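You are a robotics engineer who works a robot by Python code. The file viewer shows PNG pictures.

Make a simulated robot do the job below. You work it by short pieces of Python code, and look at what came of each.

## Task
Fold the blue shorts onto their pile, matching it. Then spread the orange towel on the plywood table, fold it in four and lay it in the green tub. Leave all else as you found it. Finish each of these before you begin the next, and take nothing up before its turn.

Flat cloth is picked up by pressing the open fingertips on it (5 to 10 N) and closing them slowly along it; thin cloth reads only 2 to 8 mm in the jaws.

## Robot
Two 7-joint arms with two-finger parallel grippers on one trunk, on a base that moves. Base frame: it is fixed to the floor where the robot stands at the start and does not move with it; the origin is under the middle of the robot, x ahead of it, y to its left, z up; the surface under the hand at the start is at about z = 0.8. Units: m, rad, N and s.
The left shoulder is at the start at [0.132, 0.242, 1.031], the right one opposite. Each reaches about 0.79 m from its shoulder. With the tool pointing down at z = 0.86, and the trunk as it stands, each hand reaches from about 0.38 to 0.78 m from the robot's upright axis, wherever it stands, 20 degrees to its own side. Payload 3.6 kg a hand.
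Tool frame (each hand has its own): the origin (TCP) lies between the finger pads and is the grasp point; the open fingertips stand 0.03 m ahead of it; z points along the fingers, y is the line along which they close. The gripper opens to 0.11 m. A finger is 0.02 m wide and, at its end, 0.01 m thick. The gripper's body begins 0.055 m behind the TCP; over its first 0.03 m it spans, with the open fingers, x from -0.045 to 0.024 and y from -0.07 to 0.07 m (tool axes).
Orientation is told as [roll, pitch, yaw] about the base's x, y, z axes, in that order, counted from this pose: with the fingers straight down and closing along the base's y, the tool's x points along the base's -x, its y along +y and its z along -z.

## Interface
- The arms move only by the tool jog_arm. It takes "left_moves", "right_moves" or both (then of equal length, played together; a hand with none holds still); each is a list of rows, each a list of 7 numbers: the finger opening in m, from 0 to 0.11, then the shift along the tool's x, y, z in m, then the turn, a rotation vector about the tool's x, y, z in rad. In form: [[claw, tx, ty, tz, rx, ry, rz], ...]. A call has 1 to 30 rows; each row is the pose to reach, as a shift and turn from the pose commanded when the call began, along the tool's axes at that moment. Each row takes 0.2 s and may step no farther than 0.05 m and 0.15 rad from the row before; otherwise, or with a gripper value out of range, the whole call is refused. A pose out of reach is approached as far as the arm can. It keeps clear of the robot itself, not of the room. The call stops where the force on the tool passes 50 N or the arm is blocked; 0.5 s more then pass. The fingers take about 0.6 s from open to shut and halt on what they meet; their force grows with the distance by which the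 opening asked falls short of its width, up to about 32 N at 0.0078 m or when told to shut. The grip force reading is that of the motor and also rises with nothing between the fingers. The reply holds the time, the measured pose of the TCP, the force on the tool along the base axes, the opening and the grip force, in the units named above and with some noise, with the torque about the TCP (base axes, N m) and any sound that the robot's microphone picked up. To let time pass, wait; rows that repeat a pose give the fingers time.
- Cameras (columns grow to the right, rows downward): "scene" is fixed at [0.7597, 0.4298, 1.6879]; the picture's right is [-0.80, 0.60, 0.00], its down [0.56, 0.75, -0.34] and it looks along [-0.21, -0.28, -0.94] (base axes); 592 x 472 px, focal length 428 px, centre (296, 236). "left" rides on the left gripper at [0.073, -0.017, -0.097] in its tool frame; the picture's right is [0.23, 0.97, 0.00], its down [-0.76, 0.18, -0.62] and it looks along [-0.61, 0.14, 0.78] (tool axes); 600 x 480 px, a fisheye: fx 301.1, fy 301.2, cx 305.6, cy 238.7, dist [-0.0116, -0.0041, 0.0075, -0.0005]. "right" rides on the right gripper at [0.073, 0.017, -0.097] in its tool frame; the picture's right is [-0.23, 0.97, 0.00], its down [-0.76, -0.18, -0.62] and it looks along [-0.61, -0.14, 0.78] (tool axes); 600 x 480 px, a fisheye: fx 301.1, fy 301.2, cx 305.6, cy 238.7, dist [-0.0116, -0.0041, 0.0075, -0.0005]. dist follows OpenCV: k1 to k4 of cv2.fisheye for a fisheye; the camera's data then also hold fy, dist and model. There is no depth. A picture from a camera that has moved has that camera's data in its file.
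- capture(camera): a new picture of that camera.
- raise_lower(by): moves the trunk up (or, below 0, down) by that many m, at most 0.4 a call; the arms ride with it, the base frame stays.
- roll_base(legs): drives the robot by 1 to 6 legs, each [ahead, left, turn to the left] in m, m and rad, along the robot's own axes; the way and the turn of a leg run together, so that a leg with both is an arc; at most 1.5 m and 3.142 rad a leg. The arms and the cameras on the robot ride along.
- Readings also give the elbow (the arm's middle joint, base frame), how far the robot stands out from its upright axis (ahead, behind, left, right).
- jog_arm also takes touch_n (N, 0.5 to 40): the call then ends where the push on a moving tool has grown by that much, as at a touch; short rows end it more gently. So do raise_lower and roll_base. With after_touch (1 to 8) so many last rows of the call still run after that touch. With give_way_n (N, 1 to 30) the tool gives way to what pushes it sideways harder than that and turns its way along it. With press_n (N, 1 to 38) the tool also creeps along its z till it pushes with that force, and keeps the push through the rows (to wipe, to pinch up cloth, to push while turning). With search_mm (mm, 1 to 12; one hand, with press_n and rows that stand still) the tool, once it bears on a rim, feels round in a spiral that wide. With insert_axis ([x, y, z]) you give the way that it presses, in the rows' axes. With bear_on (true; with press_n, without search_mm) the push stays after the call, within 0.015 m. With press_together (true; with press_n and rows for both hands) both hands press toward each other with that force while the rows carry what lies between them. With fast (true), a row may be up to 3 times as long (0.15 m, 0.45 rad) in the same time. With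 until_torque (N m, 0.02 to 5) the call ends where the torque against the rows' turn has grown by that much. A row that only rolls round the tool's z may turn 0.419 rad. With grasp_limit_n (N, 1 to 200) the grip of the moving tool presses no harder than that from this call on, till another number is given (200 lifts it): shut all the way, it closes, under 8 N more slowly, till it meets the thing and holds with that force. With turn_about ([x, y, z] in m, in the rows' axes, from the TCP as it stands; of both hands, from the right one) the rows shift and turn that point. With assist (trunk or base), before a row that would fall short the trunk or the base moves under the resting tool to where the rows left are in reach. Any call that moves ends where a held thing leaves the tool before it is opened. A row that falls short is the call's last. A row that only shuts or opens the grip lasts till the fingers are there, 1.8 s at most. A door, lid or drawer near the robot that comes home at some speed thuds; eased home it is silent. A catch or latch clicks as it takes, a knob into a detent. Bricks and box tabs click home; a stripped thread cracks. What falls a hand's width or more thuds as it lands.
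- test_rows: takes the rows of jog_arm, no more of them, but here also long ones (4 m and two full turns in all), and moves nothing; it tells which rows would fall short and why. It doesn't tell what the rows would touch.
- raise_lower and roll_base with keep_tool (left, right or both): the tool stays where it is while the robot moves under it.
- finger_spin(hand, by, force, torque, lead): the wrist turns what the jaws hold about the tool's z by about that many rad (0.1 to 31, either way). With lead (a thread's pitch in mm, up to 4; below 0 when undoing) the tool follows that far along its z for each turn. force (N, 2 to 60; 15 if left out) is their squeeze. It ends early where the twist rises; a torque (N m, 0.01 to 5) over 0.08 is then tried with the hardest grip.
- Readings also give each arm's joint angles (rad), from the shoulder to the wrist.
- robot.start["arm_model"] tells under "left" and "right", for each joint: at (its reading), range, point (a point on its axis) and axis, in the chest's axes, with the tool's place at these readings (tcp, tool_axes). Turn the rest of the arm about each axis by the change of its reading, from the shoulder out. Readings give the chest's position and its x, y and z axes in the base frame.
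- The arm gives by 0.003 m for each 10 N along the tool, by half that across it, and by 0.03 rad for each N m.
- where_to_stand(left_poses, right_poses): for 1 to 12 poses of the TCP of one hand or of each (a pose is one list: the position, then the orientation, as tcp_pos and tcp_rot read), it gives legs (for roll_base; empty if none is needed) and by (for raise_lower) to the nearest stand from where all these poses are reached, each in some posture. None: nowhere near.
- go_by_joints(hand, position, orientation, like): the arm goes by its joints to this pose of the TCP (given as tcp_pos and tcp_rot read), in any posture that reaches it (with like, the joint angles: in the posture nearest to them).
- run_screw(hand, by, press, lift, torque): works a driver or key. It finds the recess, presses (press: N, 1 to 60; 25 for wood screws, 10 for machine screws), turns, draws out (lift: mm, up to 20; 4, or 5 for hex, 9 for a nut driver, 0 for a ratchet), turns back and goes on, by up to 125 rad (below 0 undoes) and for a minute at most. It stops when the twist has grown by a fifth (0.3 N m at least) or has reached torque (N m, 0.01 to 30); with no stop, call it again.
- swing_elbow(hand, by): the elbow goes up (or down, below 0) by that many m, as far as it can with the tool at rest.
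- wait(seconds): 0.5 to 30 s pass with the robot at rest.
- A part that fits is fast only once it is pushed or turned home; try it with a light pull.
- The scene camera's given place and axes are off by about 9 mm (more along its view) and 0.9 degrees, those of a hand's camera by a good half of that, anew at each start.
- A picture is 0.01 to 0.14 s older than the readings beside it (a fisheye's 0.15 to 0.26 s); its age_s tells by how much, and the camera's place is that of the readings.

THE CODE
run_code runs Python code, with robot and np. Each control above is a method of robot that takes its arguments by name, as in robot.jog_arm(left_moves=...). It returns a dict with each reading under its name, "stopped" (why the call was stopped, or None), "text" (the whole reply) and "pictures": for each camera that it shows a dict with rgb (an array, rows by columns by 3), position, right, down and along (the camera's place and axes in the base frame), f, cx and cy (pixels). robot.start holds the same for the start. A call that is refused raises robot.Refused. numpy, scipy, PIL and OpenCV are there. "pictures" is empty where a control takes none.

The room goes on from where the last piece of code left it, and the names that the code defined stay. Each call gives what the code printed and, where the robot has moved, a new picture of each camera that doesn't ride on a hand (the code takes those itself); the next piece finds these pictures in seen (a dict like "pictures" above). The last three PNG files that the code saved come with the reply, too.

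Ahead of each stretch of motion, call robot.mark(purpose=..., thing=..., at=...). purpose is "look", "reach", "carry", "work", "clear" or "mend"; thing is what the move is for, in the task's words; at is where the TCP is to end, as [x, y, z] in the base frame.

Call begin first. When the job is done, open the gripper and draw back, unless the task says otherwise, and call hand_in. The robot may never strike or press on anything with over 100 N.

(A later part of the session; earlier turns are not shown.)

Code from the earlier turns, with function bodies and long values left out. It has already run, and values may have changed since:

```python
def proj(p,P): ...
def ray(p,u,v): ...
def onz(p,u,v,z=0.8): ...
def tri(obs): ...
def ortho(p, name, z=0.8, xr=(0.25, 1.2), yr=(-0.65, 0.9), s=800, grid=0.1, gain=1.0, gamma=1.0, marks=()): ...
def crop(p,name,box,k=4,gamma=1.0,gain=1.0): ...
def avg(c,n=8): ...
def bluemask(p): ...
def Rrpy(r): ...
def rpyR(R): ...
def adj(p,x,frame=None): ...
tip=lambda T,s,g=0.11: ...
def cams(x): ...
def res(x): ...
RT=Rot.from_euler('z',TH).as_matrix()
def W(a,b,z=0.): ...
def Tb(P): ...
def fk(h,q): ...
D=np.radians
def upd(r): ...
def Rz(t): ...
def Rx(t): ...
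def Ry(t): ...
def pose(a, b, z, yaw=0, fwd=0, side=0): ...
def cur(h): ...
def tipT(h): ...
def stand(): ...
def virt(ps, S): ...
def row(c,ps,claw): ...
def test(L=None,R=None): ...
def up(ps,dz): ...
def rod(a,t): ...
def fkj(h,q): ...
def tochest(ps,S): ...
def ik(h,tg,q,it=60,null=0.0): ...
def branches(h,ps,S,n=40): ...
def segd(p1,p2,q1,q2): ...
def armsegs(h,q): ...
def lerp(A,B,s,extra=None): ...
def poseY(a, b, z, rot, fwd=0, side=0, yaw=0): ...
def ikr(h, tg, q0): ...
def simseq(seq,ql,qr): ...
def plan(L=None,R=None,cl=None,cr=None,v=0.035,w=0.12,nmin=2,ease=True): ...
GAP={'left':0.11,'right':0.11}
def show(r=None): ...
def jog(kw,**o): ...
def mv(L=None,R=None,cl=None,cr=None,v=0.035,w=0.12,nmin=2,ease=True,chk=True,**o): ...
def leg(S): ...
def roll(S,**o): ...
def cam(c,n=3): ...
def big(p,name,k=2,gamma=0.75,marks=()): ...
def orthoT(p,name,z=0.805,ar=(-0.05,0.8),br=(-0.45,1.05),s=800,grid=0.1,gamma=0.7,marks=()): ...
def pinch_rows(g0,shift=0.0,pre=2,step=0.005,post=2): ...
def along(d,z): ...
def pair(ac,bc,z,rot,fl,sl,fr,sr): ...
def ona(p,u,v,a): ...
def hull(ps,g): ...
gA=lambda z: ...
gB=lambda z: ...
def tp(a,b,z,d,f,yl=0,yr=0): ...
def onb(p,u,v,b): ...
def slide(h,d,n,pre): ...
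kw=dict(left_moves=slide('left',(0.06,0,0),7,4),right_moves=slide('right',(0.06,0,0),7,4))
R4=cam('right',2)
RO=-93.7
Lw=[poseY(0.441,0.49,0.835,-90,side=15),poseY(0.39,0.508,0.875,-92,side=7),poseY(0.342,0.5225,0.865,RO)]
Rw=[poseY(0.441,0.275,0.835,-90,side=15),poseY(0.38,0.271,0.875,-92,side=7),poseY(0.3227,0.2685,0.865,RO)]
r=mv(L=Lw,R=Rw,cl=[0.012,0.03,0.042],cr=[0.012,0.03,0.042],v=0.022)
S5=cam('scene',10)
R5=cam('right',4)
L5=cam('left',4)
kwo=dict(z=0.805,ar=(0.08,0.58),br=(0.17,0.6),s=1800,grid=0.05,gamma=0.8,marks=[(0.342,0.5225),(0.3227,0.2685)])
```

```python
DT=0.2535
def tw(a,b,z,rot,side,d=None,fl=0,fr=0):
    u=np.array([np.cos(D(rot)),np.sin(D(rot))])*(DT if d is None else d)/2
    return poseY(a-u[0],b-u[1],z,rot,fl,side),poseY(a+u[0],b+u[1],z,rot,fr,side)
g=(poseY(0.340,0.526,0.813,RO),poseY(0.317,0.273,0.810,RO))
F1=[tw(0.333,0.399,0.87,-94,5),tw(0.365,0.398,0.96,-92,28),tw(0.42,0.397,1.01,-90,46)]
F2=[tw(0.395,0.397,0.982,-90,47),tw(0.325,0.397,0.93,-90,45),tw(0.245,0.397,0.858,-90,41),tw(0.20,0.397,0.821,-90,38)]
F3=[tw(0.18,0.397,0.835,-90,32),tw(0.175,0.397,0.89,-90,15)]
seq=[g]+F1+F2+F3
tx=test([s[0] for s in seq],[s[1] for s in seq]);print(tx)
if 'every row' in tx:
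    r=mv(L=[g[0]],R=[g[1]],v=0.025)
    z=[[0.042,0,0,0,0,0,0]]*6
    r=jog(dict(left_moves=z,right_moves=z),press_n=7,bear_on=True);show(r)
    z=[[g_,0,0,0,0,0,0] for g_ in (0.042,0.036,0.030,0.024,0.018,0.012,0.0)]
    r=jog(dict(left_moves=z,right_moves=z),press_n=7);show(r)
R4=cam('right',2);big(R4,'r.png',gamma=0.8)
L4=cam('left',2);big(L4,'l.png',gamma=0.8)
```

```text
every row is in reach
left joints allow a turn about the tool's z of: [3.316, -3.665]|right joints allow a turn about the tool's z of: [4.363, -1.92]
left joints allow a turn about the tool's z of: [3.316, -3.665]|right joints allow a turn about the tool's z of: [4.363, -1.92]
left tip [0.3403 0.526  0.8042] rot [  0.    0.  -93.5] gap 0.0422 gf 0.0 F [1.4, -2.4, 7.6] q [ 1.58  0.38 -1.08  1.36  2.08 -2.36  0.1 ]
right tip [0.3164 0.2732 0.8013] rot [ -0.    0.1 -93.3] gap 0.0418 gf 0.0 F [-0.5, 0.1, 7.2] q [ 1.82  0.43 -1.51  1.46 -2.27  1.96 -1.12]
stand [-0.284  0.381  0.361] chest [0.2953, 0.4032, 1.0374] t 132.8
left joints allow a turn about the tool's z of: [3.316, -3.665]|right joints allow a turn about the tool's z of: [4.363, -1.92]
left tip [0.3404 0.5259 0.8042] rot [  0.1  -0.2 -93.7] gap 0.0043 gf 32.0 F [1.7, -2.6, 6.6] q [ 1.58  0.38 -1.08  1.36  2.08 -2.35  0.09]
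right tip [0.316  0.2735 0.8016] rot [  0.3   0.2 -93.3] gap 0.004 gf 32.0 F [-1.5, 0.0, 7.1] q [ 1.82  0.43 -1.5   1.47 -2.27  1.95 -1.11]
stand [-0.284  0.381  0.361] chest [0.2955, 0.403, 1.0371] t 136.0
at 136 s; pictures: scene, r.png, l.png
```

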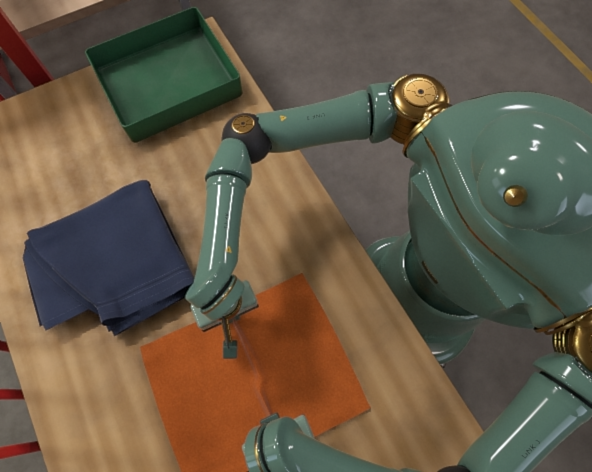

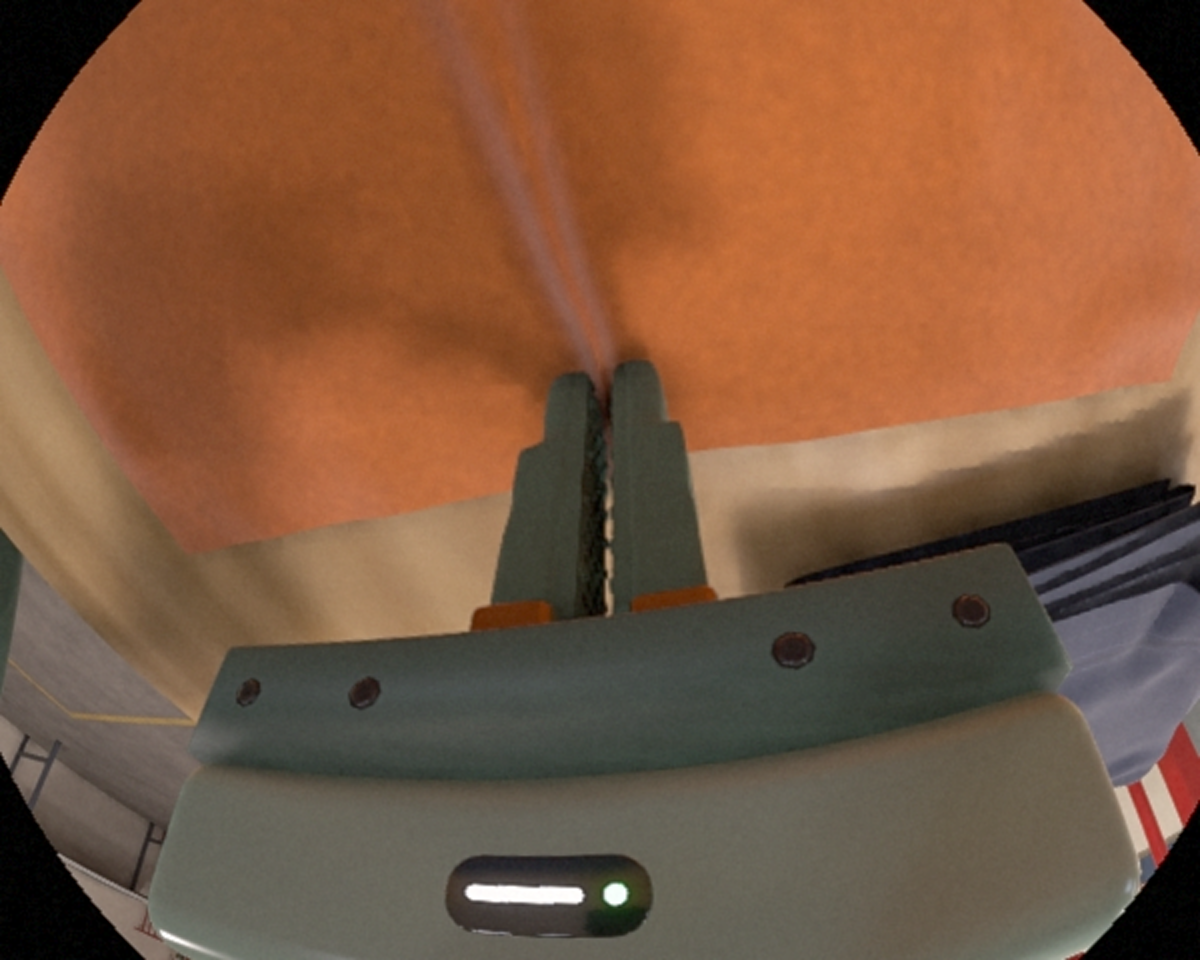

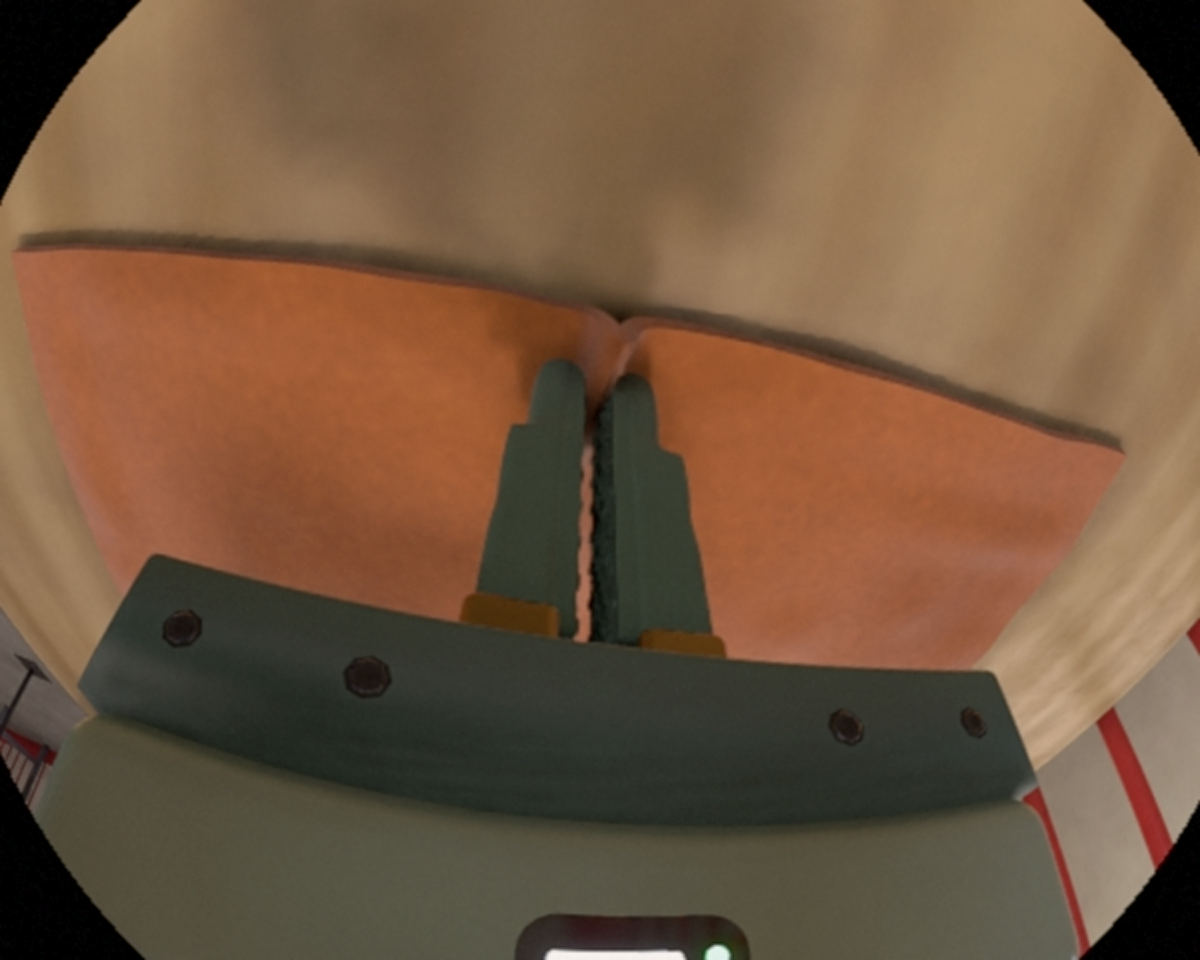

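```python
DT=0.251
F1=[tw(0.332,0.3995,0.87,-95,5),tw(0.365,0.398,0.96,-92,28),tw(0.42,0.397,1.01,-90,46)]
robot.mark(purpose='work',thing='orange towel',at=list(map(float,tw(0.20,0.397,0.821,-90,38)[0][0])))
r=mv(L=[s[0] for s in F1],R=[s[1] for s in F1],v=0.028);show(r)
R4=cam('right',1);big(R4,'r.png',gamma=0.8)
L4=cam('left',1);big(L4,'l.png',gamma=0.8)
```

```text
left joints allow a turn about the tool's z of: [2.967, -3.665]|right joints allow a turn about the tool's z of: [4.014, -2.443]
left tip [0.4212 0.522  1.0046] rot [ 45.6   0.2 -89.9] gap 0.004 gf 32.3 F [-0.4, -1.3, -2.5] q [ 1.71  0.4  -0.9   1.66  1.46 -2.16  0.05]
right tip [0.4215 0.2709 1.0051] rot [ 45.8   0.  -90.3] gap 0.0037 gf 32.1 F [-1.0, 0.0, -0.5] q [ 2.13  0.5  -1.5   1.64 -2.6   1.71 -0.92]
stand [-0.284  0.381  0.361] chest [0.2966, 0.4032, 1.0378] t 138.6
at 140 s; pictures: scene, r.png, l.png
```

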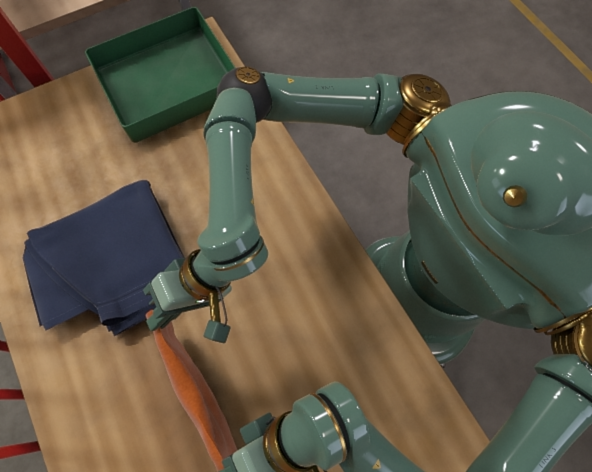

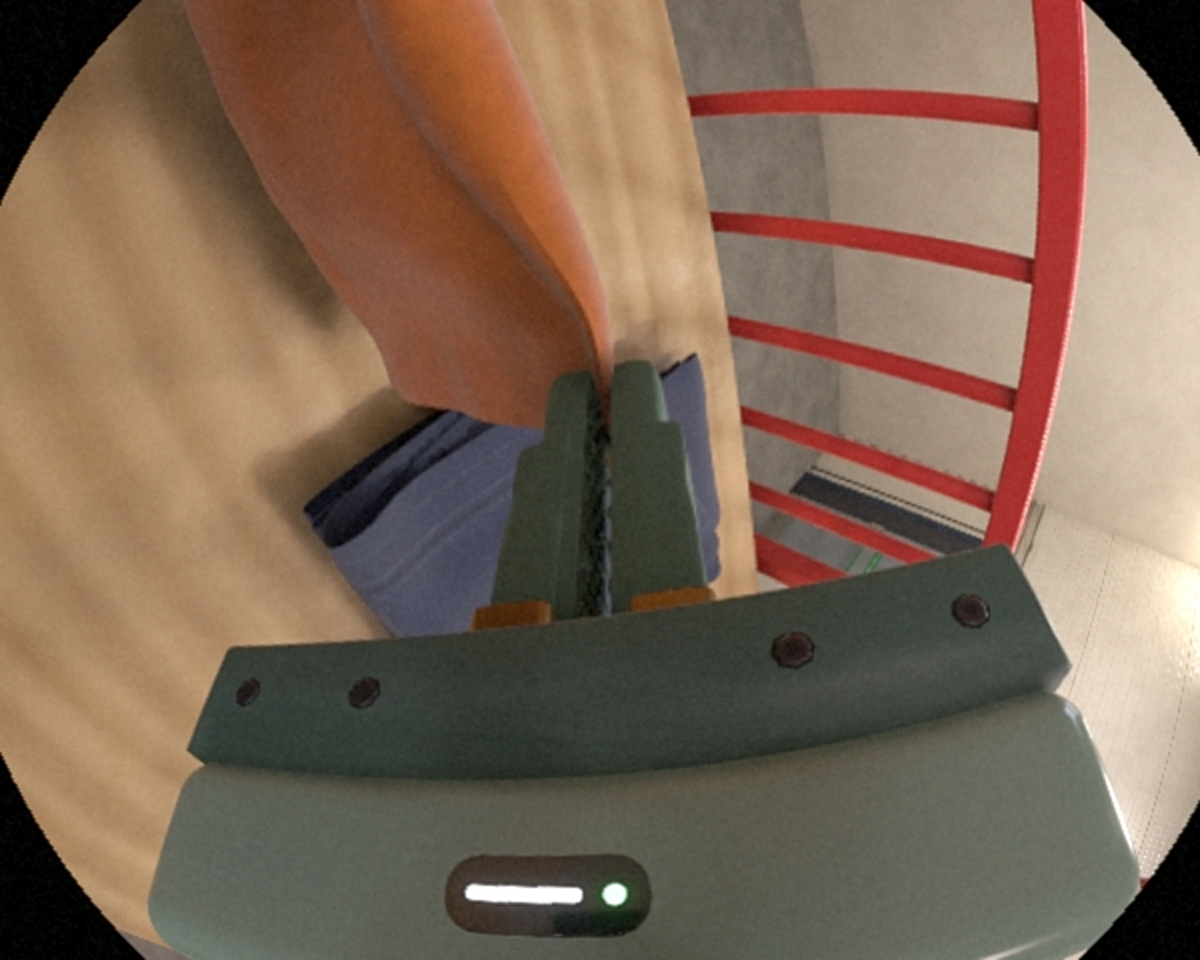

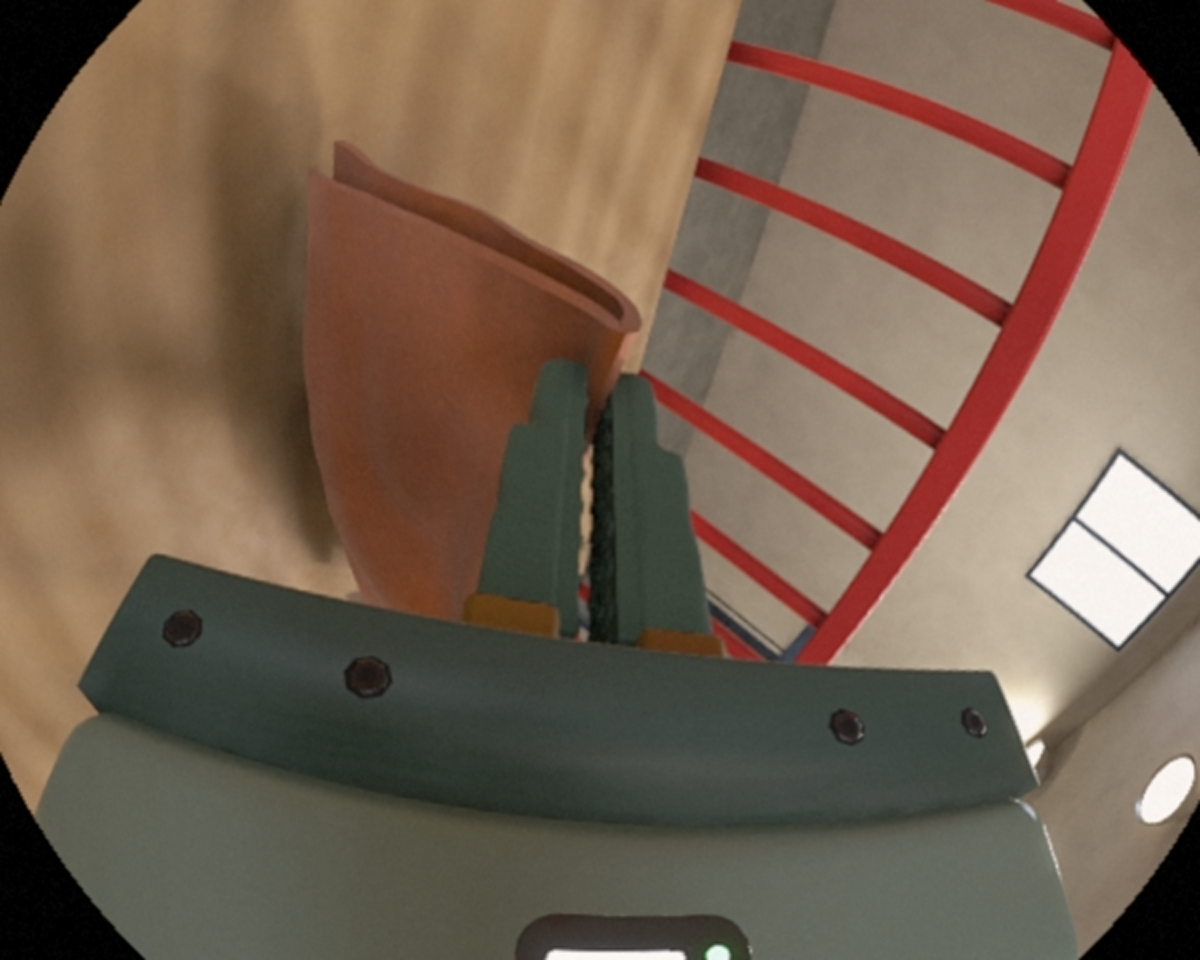

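```python
F2=[tw(0.39,0.397,0.982,-90,47),tw(0.32,0.397,0.93,-90,45),tw(0.243,0.397,0.858,-90,41),tw(0.20,0.397,0.820,-90,38)]
r=mv(L=[s[0] for s in F2],R=[s[1] for s in F2],v=0.027);show(r)
R4=cam('right',1);big(R4,'r.png',gamma=0.8)
L4=cam('left',1);big(L4,'l.png',gamma=0.8)
S5=cam('scene',6);orthoT(S5,'o_s.png',z=0.808,ar=(0.08,0.48),br=(0.17,0.6),s=2000,grid=0.05,gamma=0.8)
```

```text
left joints allow a turn about the tool's z of: [3.84, -2.094]|right joints allow a turn about the tool's z of: [3.142, -3.84]
left tip [0.1993 0.5229 0.8196] rot [ 38.   -0.2 -90.2] gap 0.004 gf 31.7 F [0.1, -1.3, -2.0] q [ 1.38  0.68 -1.25  2.51  1.56 -2.43  0.86]
right tip [0.1999 0.2711 0.8212] rot [ 37.9  -0.1 -89.8] gap 0.0037 gf 31.9 F [-0.4, 0.0, 0.0] q [ 2.16  0.54 -1.99  2.47 -2.82  1.79 -0.09]
stand [-0.284  0.381  0.361] chest [0.2963, 0.4033, 1.0379] t 144.2
at 144 s; pictures: scene, r.png, l.png, o_s.png
```

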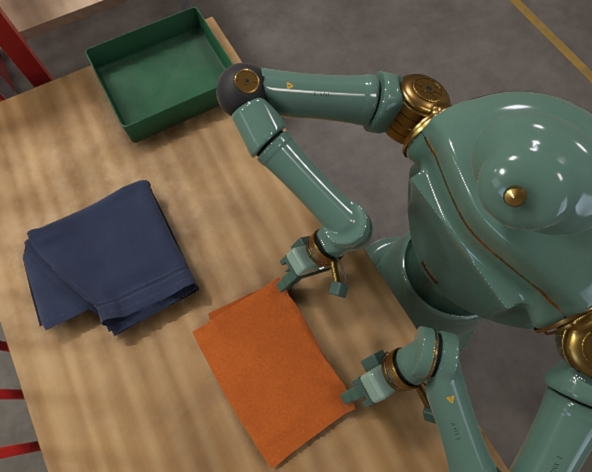

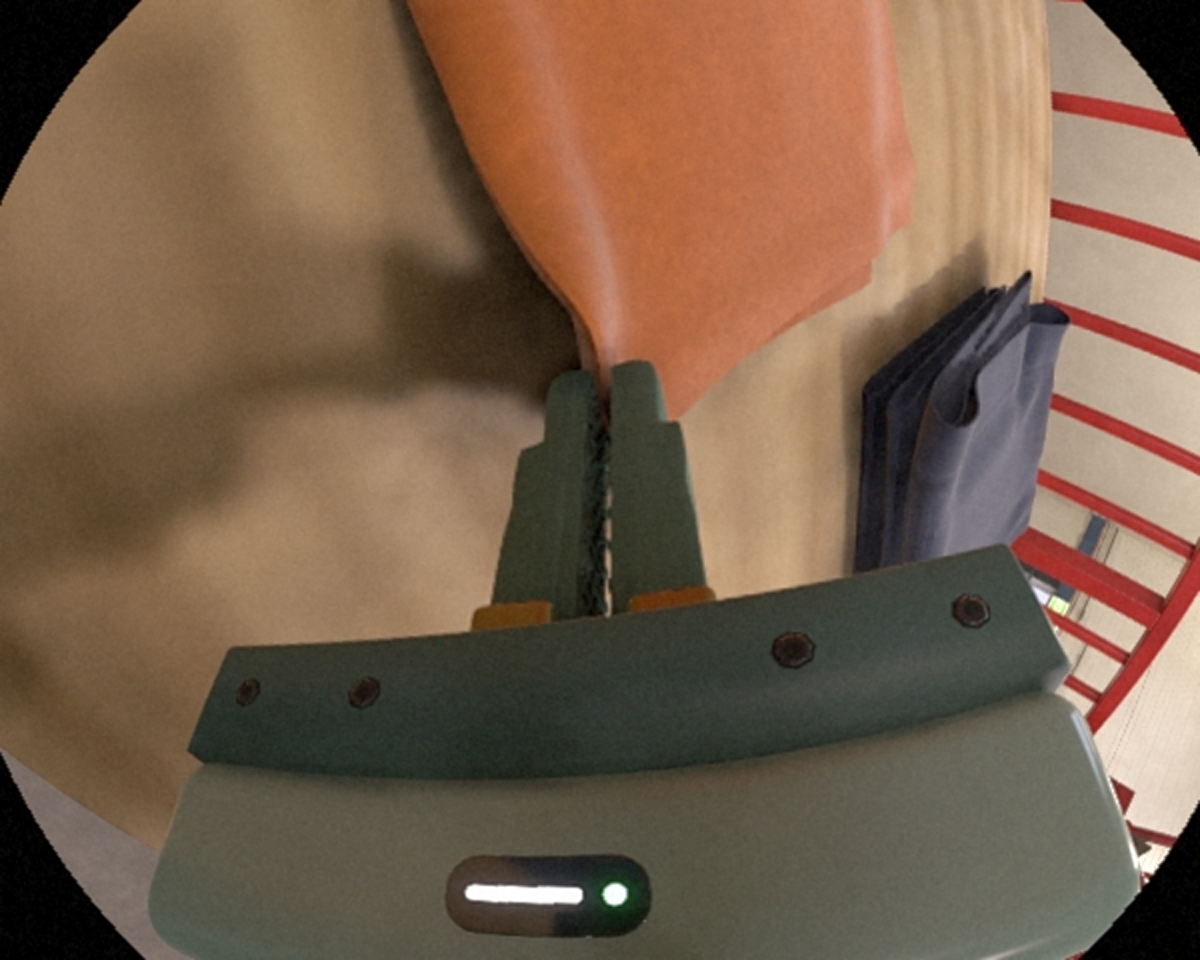

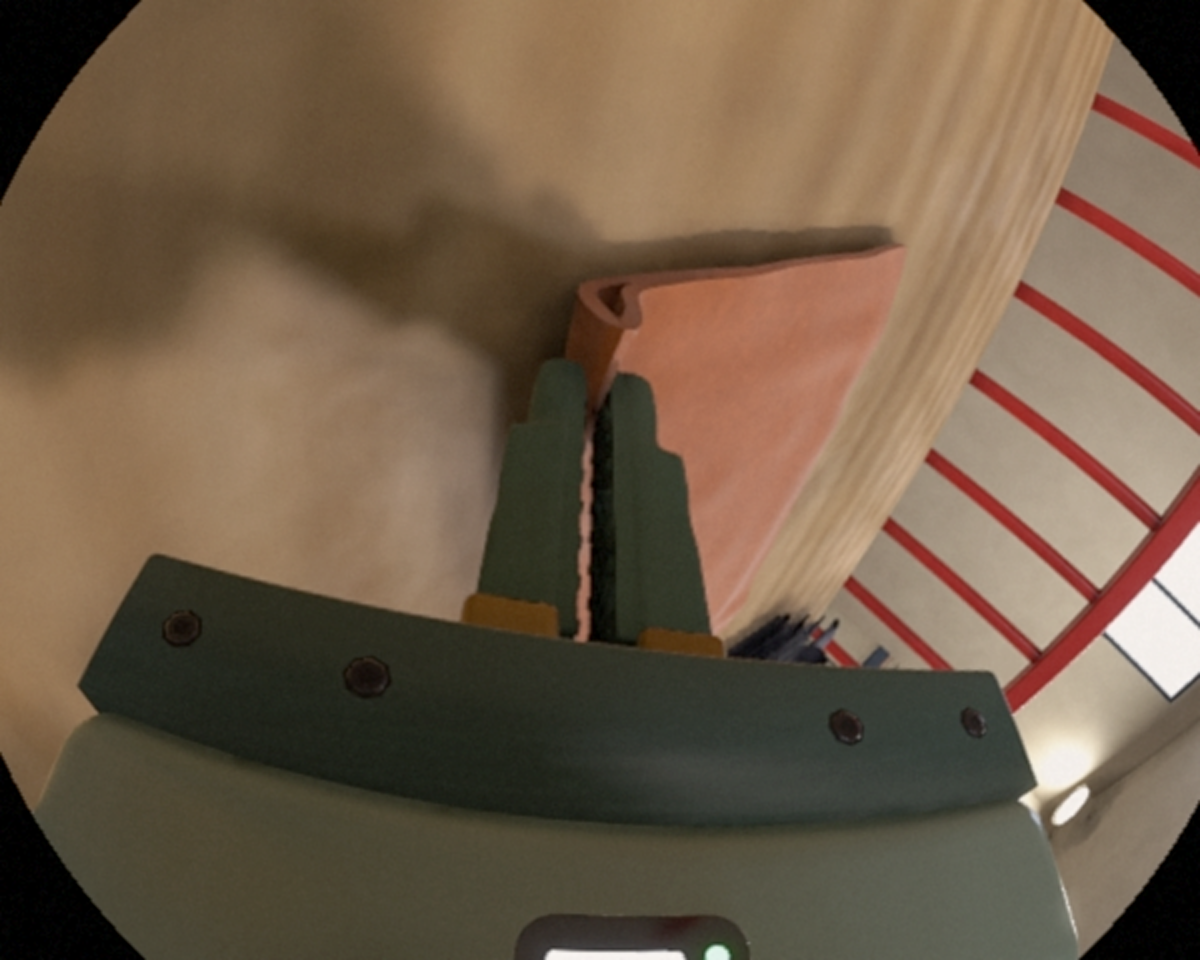

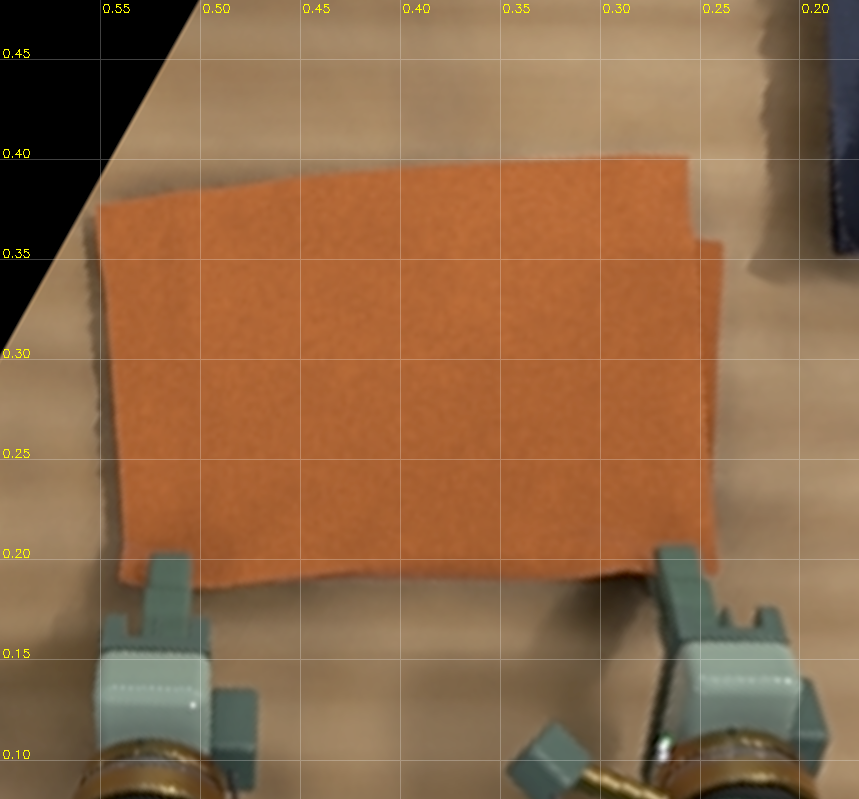

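```python
U=[tw(0.195,0.397,0.875,-90,28),tw(0.16,0.397,0.955,-90,10),tw(0.115,0.397,1.005,-90,-3)]
V=[tw(0.145,0.397,0.982,-90,-9),tw(0.215,0.397,0.93,-90,-16),tw(0.292,0.397,0.858,-90,-20),tw(0.335,0.397,0.818,-90,-20)]
seq=U+V+[tw(0.35,0.397,0.835,-90,-15)]
tx=test([s[0] for s in seq],[s[1] for s in seq]);print(tx)
if 'every row' in tx:
    robot.mark(purpose='mend',thing='orange towel',at=list(map(float,V[-1][0][0])))
    r=mv(L=[s[0] for s in U],R=[s[1] for s in U],v=0.026);show(r)
    L4=cam('left',1);big(L4,'l.png',gamma=0.8)
    R4=cam('right',1);big(R4,'r.png',gamma=0.8)
```

```text
left hand would fall short: row 3, 4 (row 3: joint 5 at its end (1 is at the shoulder); short by 0.006 m and 0.017 rad; another posture of the arm reaches the last pose; with assist the robot looks for a place from which the rows are in reach)
at 144 s; pictures: scene
```

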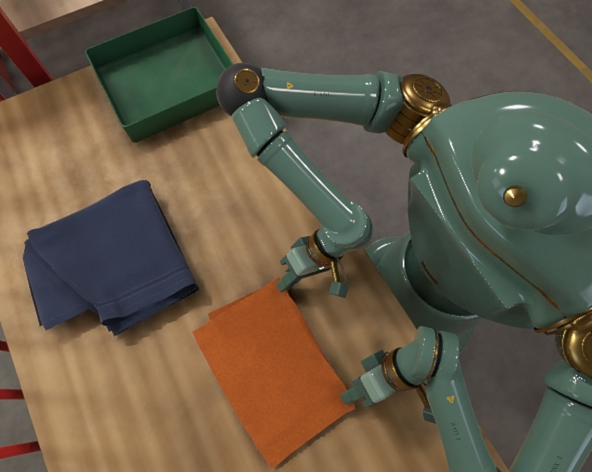

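```python
U=[tw(0.195,0.397,0.875,-90,28),tw(0.16,0.397,0.955,-90,14),tw(0.115,0.397,1.003,-90,6)]
V=[tw(0.145,0.397,0.981,-90,1),tw(0.215,0.397,0.93,-90,-9),tw(0.292,0.397,0.858,-90,-18),tw(0.335,0.397,0.818,-90,-20)]
seq=U+V+[tw(0.35,0.397,0.835,-90,-15)]
tx=test([s[0] for s in seq],[s[1] for s in seq]);print(tx)
if 'every row' in tx:
    robot.mark(purpose='mend',thing='orange towel',at=list(map(float,V[-1][0][0])))
    r=mv(L=[s[0] for s in U],R=[s[1] for s in U],v=0.026);show(r)
    L4=cam('left',1);big(L4,'l.png',gamma=0.8)
    R4=cam('right',1);big(R4,'r.png',gamma=0.8)
```

```text
every row is in reach
left joints allow a turn about the tool's z of: [3.84, -2.793]|right joints allow a turn about the tool's z of: [4.014, -2.269]
left tip [0.1152 0.5217 1.0022] rot [  6.    0.4 -89.9] gap 0.004 gf 31.8 F [-0.1, -1.5, -2.2] q [ 2.3   0.67 -1.3   2.19  2.86 -2.26  0.85]
right tip [0.1144 0.2716 1.0029] rot [  5.9  -0.1 -89.9] gap 0.0037 gf 31.5 F [-0.2, 0.4, -0.4] q [ 2.47  0.62 -1.48  2.16 -1.71  2.02 -0.66]
stand [-0.284  0.381  0.361] chest [0.2966, 0.4031, 1.0376] t 146.7
at 148 s; pictures: scene, l.png, r.png
```

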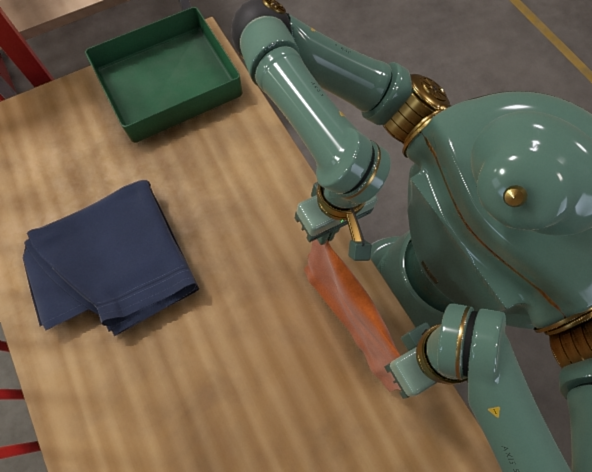

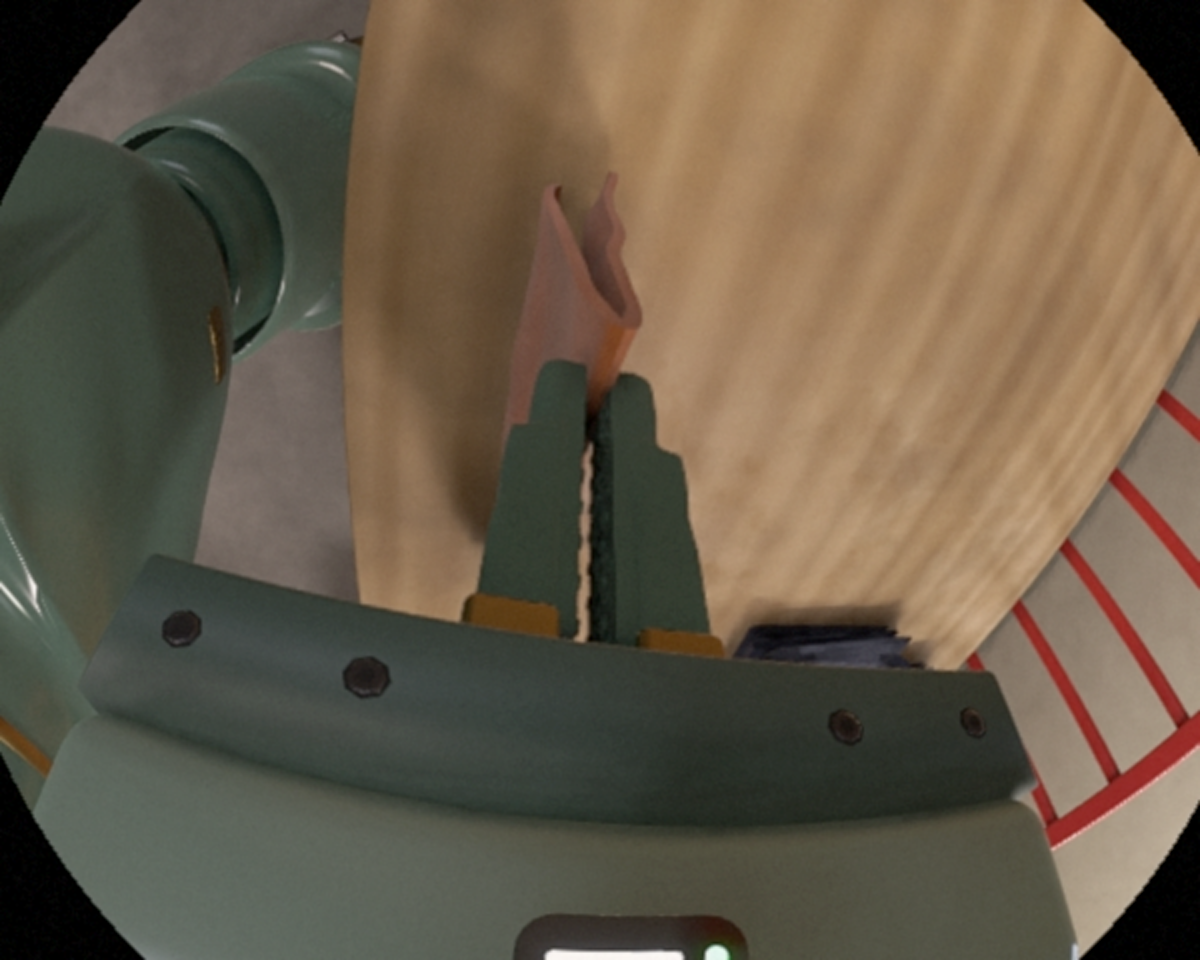

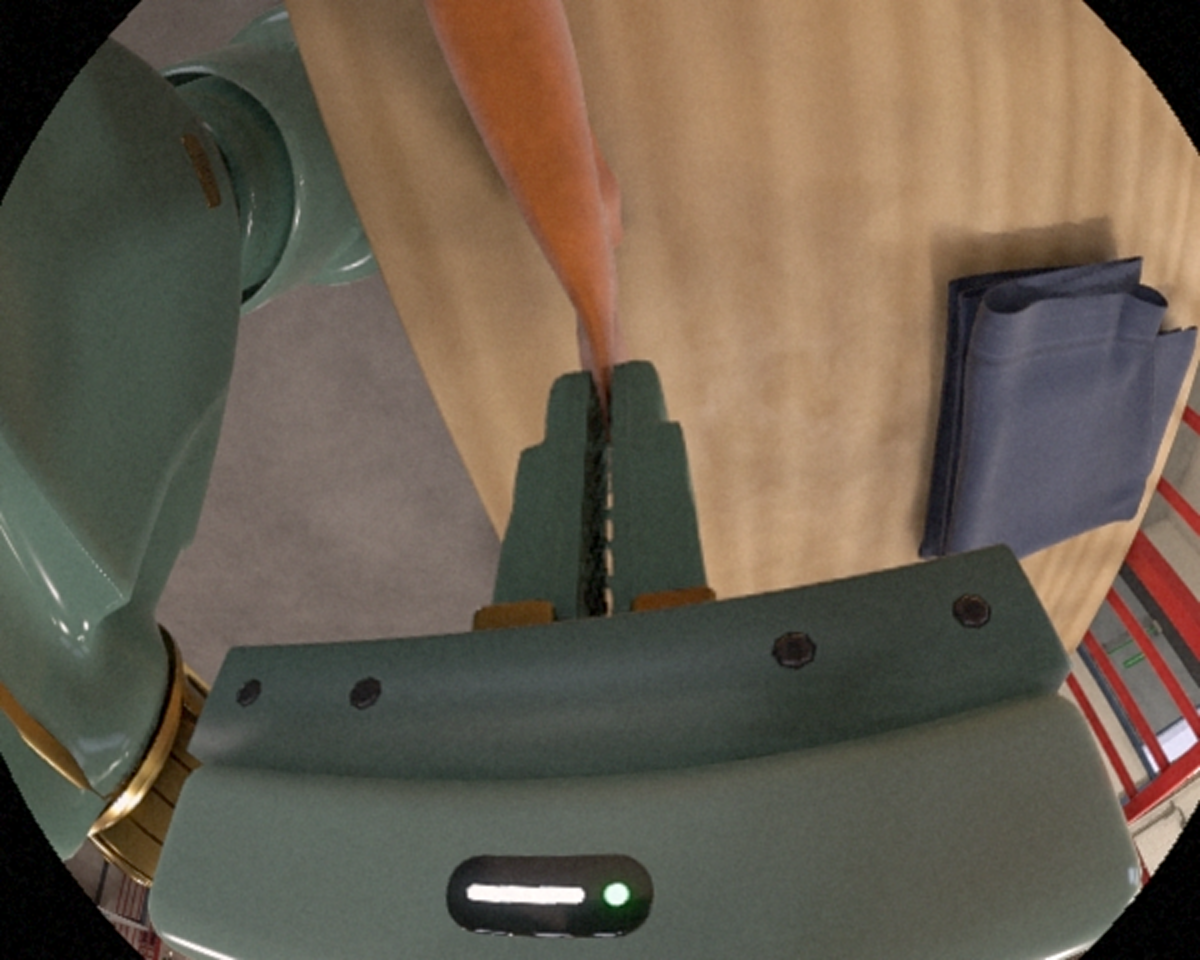

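```python
V=[tw(0.155,0.397,0.98,-90,0),tw(0.228,0.397,0.933,-90,-10),tw(0.302,0.397,0.86,-90,-17),tw(0.345,0.397,0.818,-90,-17)]
r=mv(L=[s[0] for s in V],R=[s[1] for s in V],v=0.028);show(r)
R4=cam('right',1);big(R4,'r.png',gamma=0.8)
L4=cam('left',1);big(L4,'l.png',gamma=0.8)
S5=cam('scene',6);orthoT(S5,'o_s.png',z=0.808,ar=(0.08,0.48),br=(0.17,0.6),s=2000,grid=0.05,gamma=0.8)
```

```text
left joints allow a turn about the tool's z of: [3.316, -3.316]|right joints allow a turn about the tool's z of: [4.712, -1.222]
left tip [0.3452 0.5218 0.8191] rot [-17.   -0.2 -89.9] gap 0.004 gf 31.4 F [-0.4, -1.5, -2.0] q [ 1.8   0.21 -1.36  0.84  2.49 -2.43  0.  ]
right tip [0.3459 0.2719 0.8184] rot [-16.9   0.3 -90. ] gap 0.0037 gf 32.1 F [-0.3, 0.4, 0.0] q [ 2.02  0.14 -1.93  0.81 -1.75  2.04 -1.64]
stand [-0.284  0.381  0.361] chest [0.2961, 0.4034, 1.0386] t 152.0
at 152 s; pictures: scene, r.png, l.png, o_s.png
```

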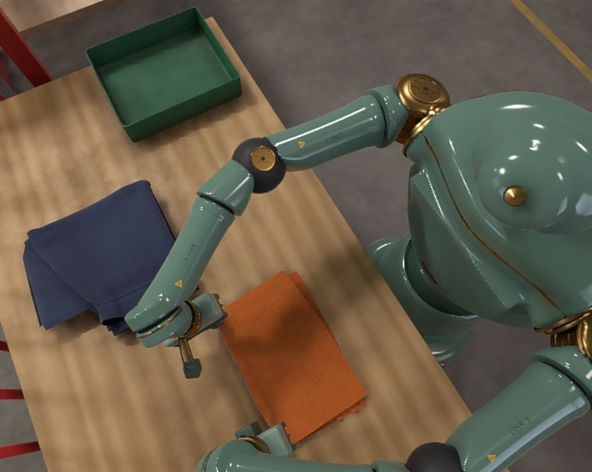

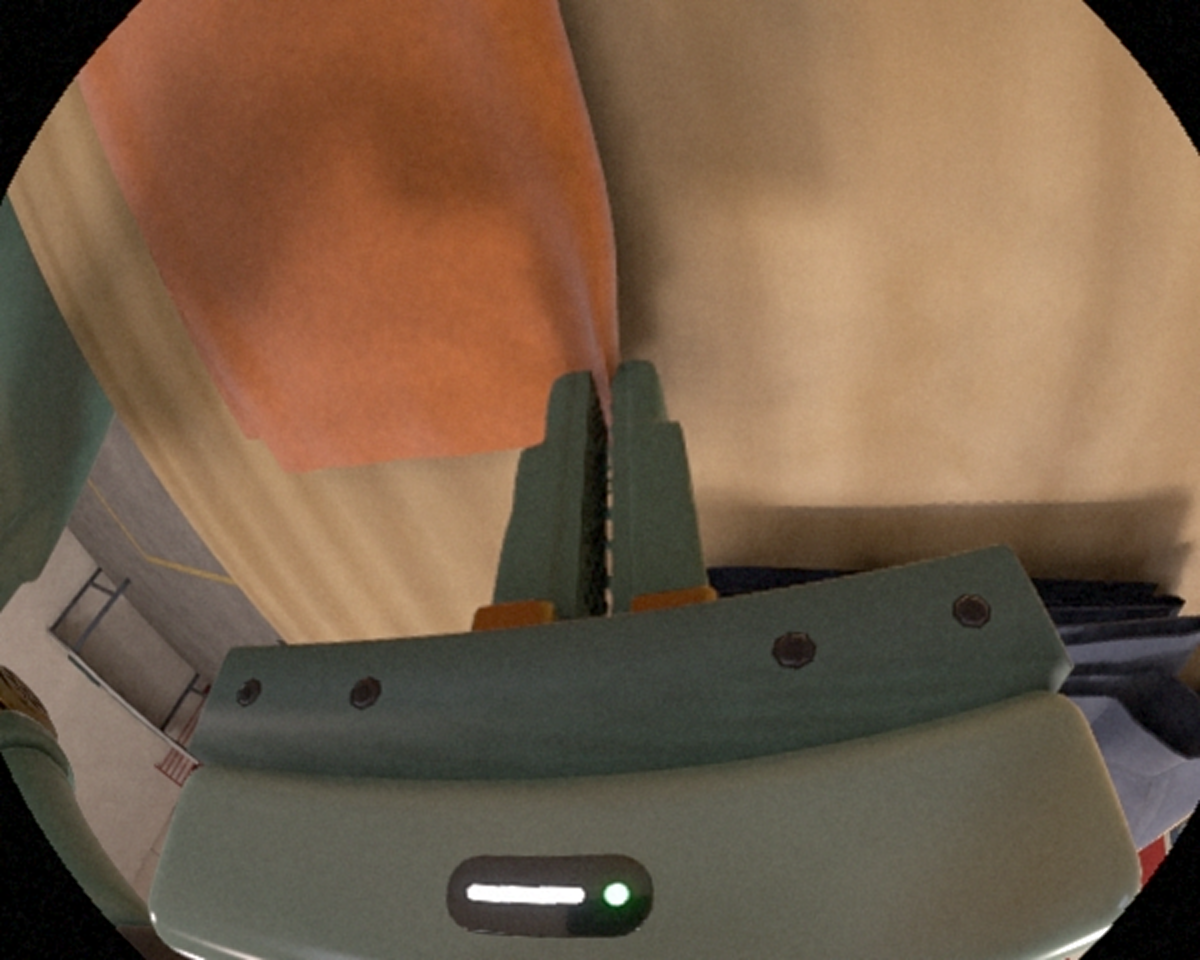

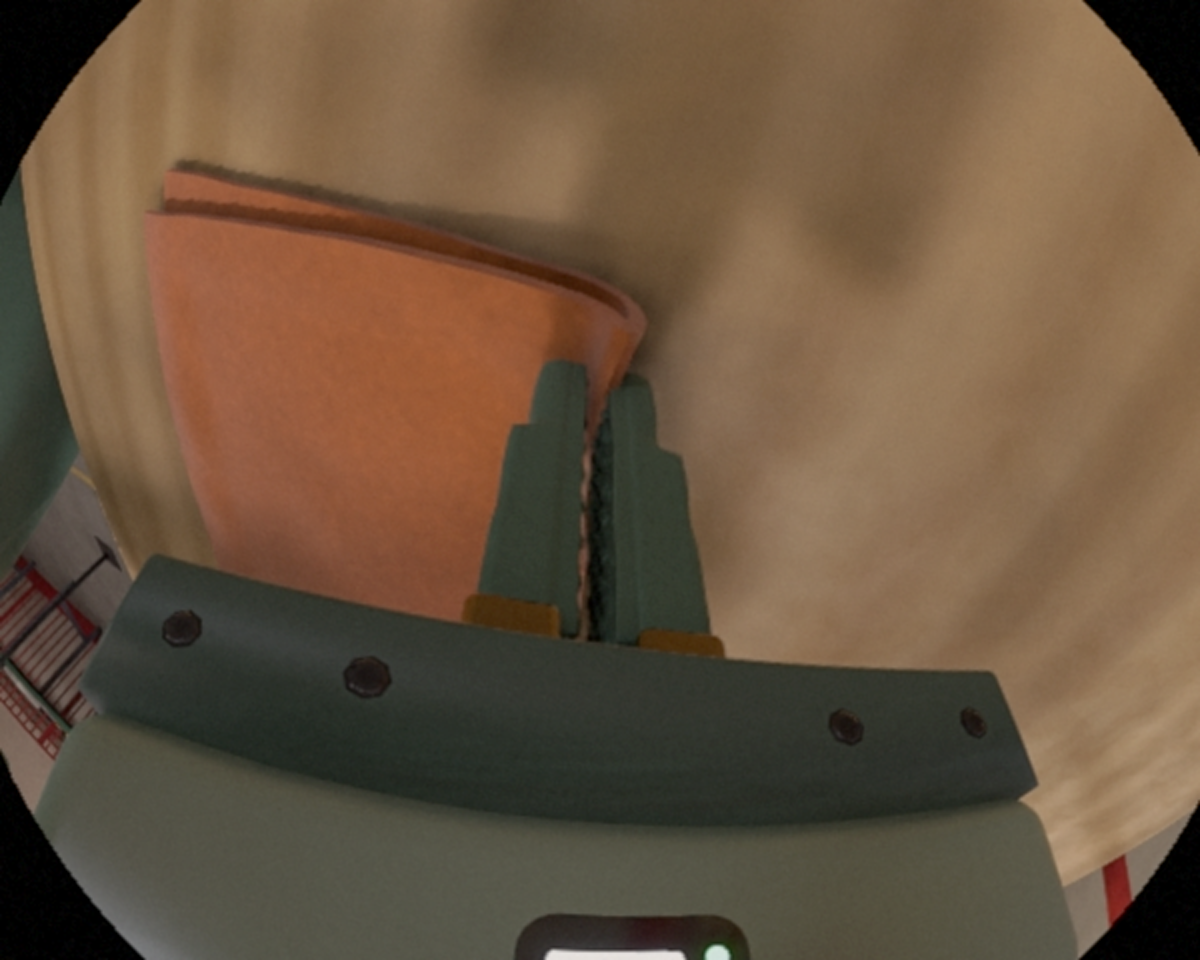

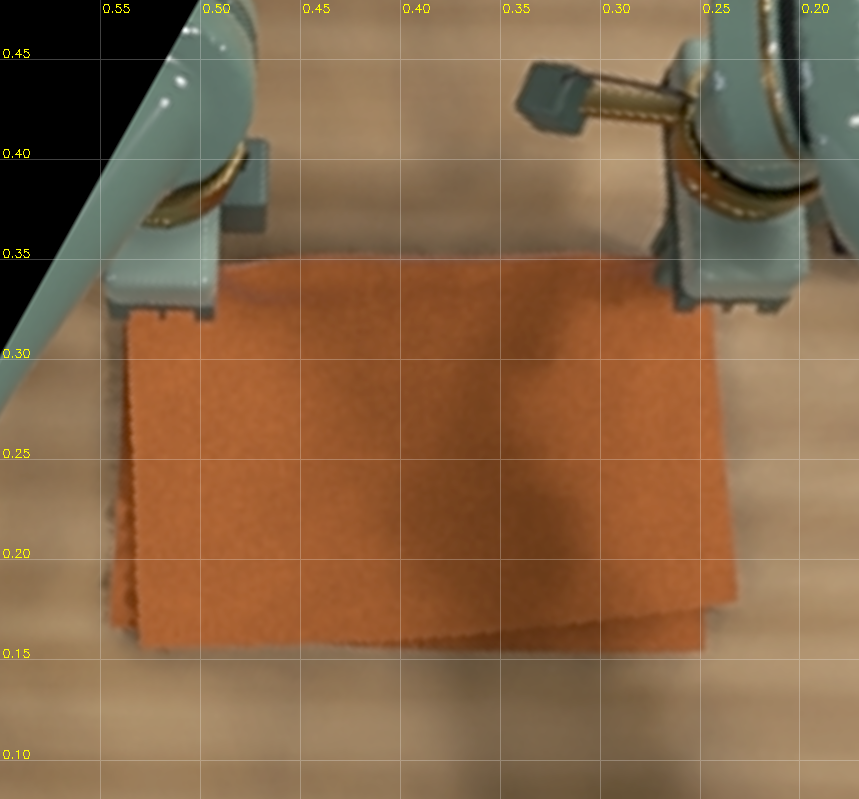

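```python
DQ=0.155
def q2(a,b,z,sl,sr,fl=3,fr=12,rot=0,d=None):
    u=np.array([np.cos(D(rot)),np.sin(D(rot))])*(DQ if d is None else d)/2
    return poseY(a+u[0],b+u[1],z,rot,fl,sl,yaw=-180),poseY(a-u[0],b-u[1],z,rot,fr,sr)
pre=(poseY(0.34,0.52,0.90,-110),poseY(0.33,0.27,0.90,-60))
for SQ in [(-0.27,0.64,-28),(-0.27,0.68,-30),(-0.30,0.66,-28),(-0.27,0.66,-22),(-0.27,0.70,-36),(-0.3,0.7,-30)]:
    seq=[q2(0.26,0.388,0.89,0,0),q2(0.26,0.388,0.807,0,0),q2(0.26,0.37,0.90,-18,-18),q2(0.26,0.33,0.965,-38,-35),q2(0.26,0.41,0.90,-35,-30),q2(0.26,0.49,0.825,-32,-25),q2(0.26,0.51,0.86,-25,-15)]
    mid=(lerp(pre[0],virt(seq[0][0],SQ),0.5),lerp(pre[1],virt(seq[0][1],SQ),0.5))
    print(SQ,test([pre[0],mid[0]]+[virt(s[0],SQ) for s in seq],[pre[1],mid[1]]+[virt(s[1],SQ) for s in seq])[:520])
```

```text
(-0.27, 0.64, -28) every row is in reach
(-0.27, 0.68, -30) every row is in reach
(-0.3, 0.66, -28) every row is in reach
(-0.27, 0.66, -22) every row is in reach
(-0.27, 0.7, -36) every row is in reach
(-0.3, 0.7, -30) every row is in reach
at 152 s; pictures: scene
```

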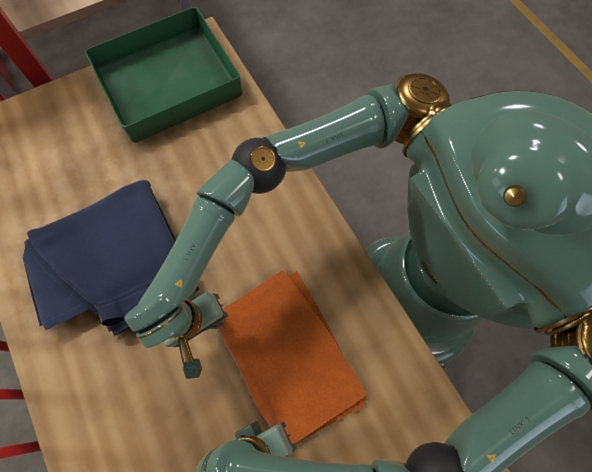

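```python
import inspect
print(GAP, tipT('left'), tipT('right'), stand())
```

```text
{'left': 0.0, 'right': 0.0} [0.34519822 0.52177281 0.81911357] [0.34590637 0.27188732 0.81839629] [-0.28354025  0.38089385  0.36123451]
at 152 s; pictures: none, as the robot has not moved
```

```python
L1,R1=tw(0.346,0.397,0.822,-90,-17)
L2,R2=tw(0.353,0.397,0.848,-90,-15)
L3,R3=poseY(0.35,0.53,0.90,-110),poseY(0.33,0.27,0.90,-60)
print(test([L1,L2,L3],[R1,R2,R3]))
robot.mark(purpose='clear',thing='orange towel',at=[float(x) for x in L3[0]])
r=mv(L=[L1],R=[R1],cl=0.02,cr=0.02,v=0.01,nmin=3,ease=False)
r=mv(L=[L2,L3],R=[R2,R3],cl=[0.03,0.048],cr=[0.03,0.048],v=0.02)
show(r)
p=cam('scene',4)
orthoT(p,'o1.png',z=0.808,ar=(0.05,0.5),br=(0.15,0.65),s=1800,grid=0.05)
big(cam('left'),'l.png');big(cam('right'),'r.png')
```

```text
every row is in reach
left joints allow a turn about the tool's z of: [3.316, -3.316]|right joints allow a turn about the tool's z of: [4.712, -1.222]
left joints allow a turn about the tool's z of: [3.142, -3.84]|right joints allow a turn about the tool's z of: [5.061, -1.222]
left tip [0.3495 0.5298 0.9003] rot [   0.2    0.  -109.6] gap 0.0484 gf 0.1 F [-0.1, -1.7, -2.6] q [ 1.84  0.38 -1.19  1.27  2.36 -2.45 -0.12]
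right tip [0.3298 0.2706 0.9002] rot [  0.   -0.2 -60. ] gap 0.048 gf 0.1 F [-0.1, -0.2, 0.0] q [ 2.23  0.37 -1.83  1.35 -1.81  1.83 -1.74]
stand [-0.284  0.381  0.361] chest [0.2964, 0.4033, 1.0383] t 155.5
at 155 s; pictures: scene, o1.png, l.png, r.png
```

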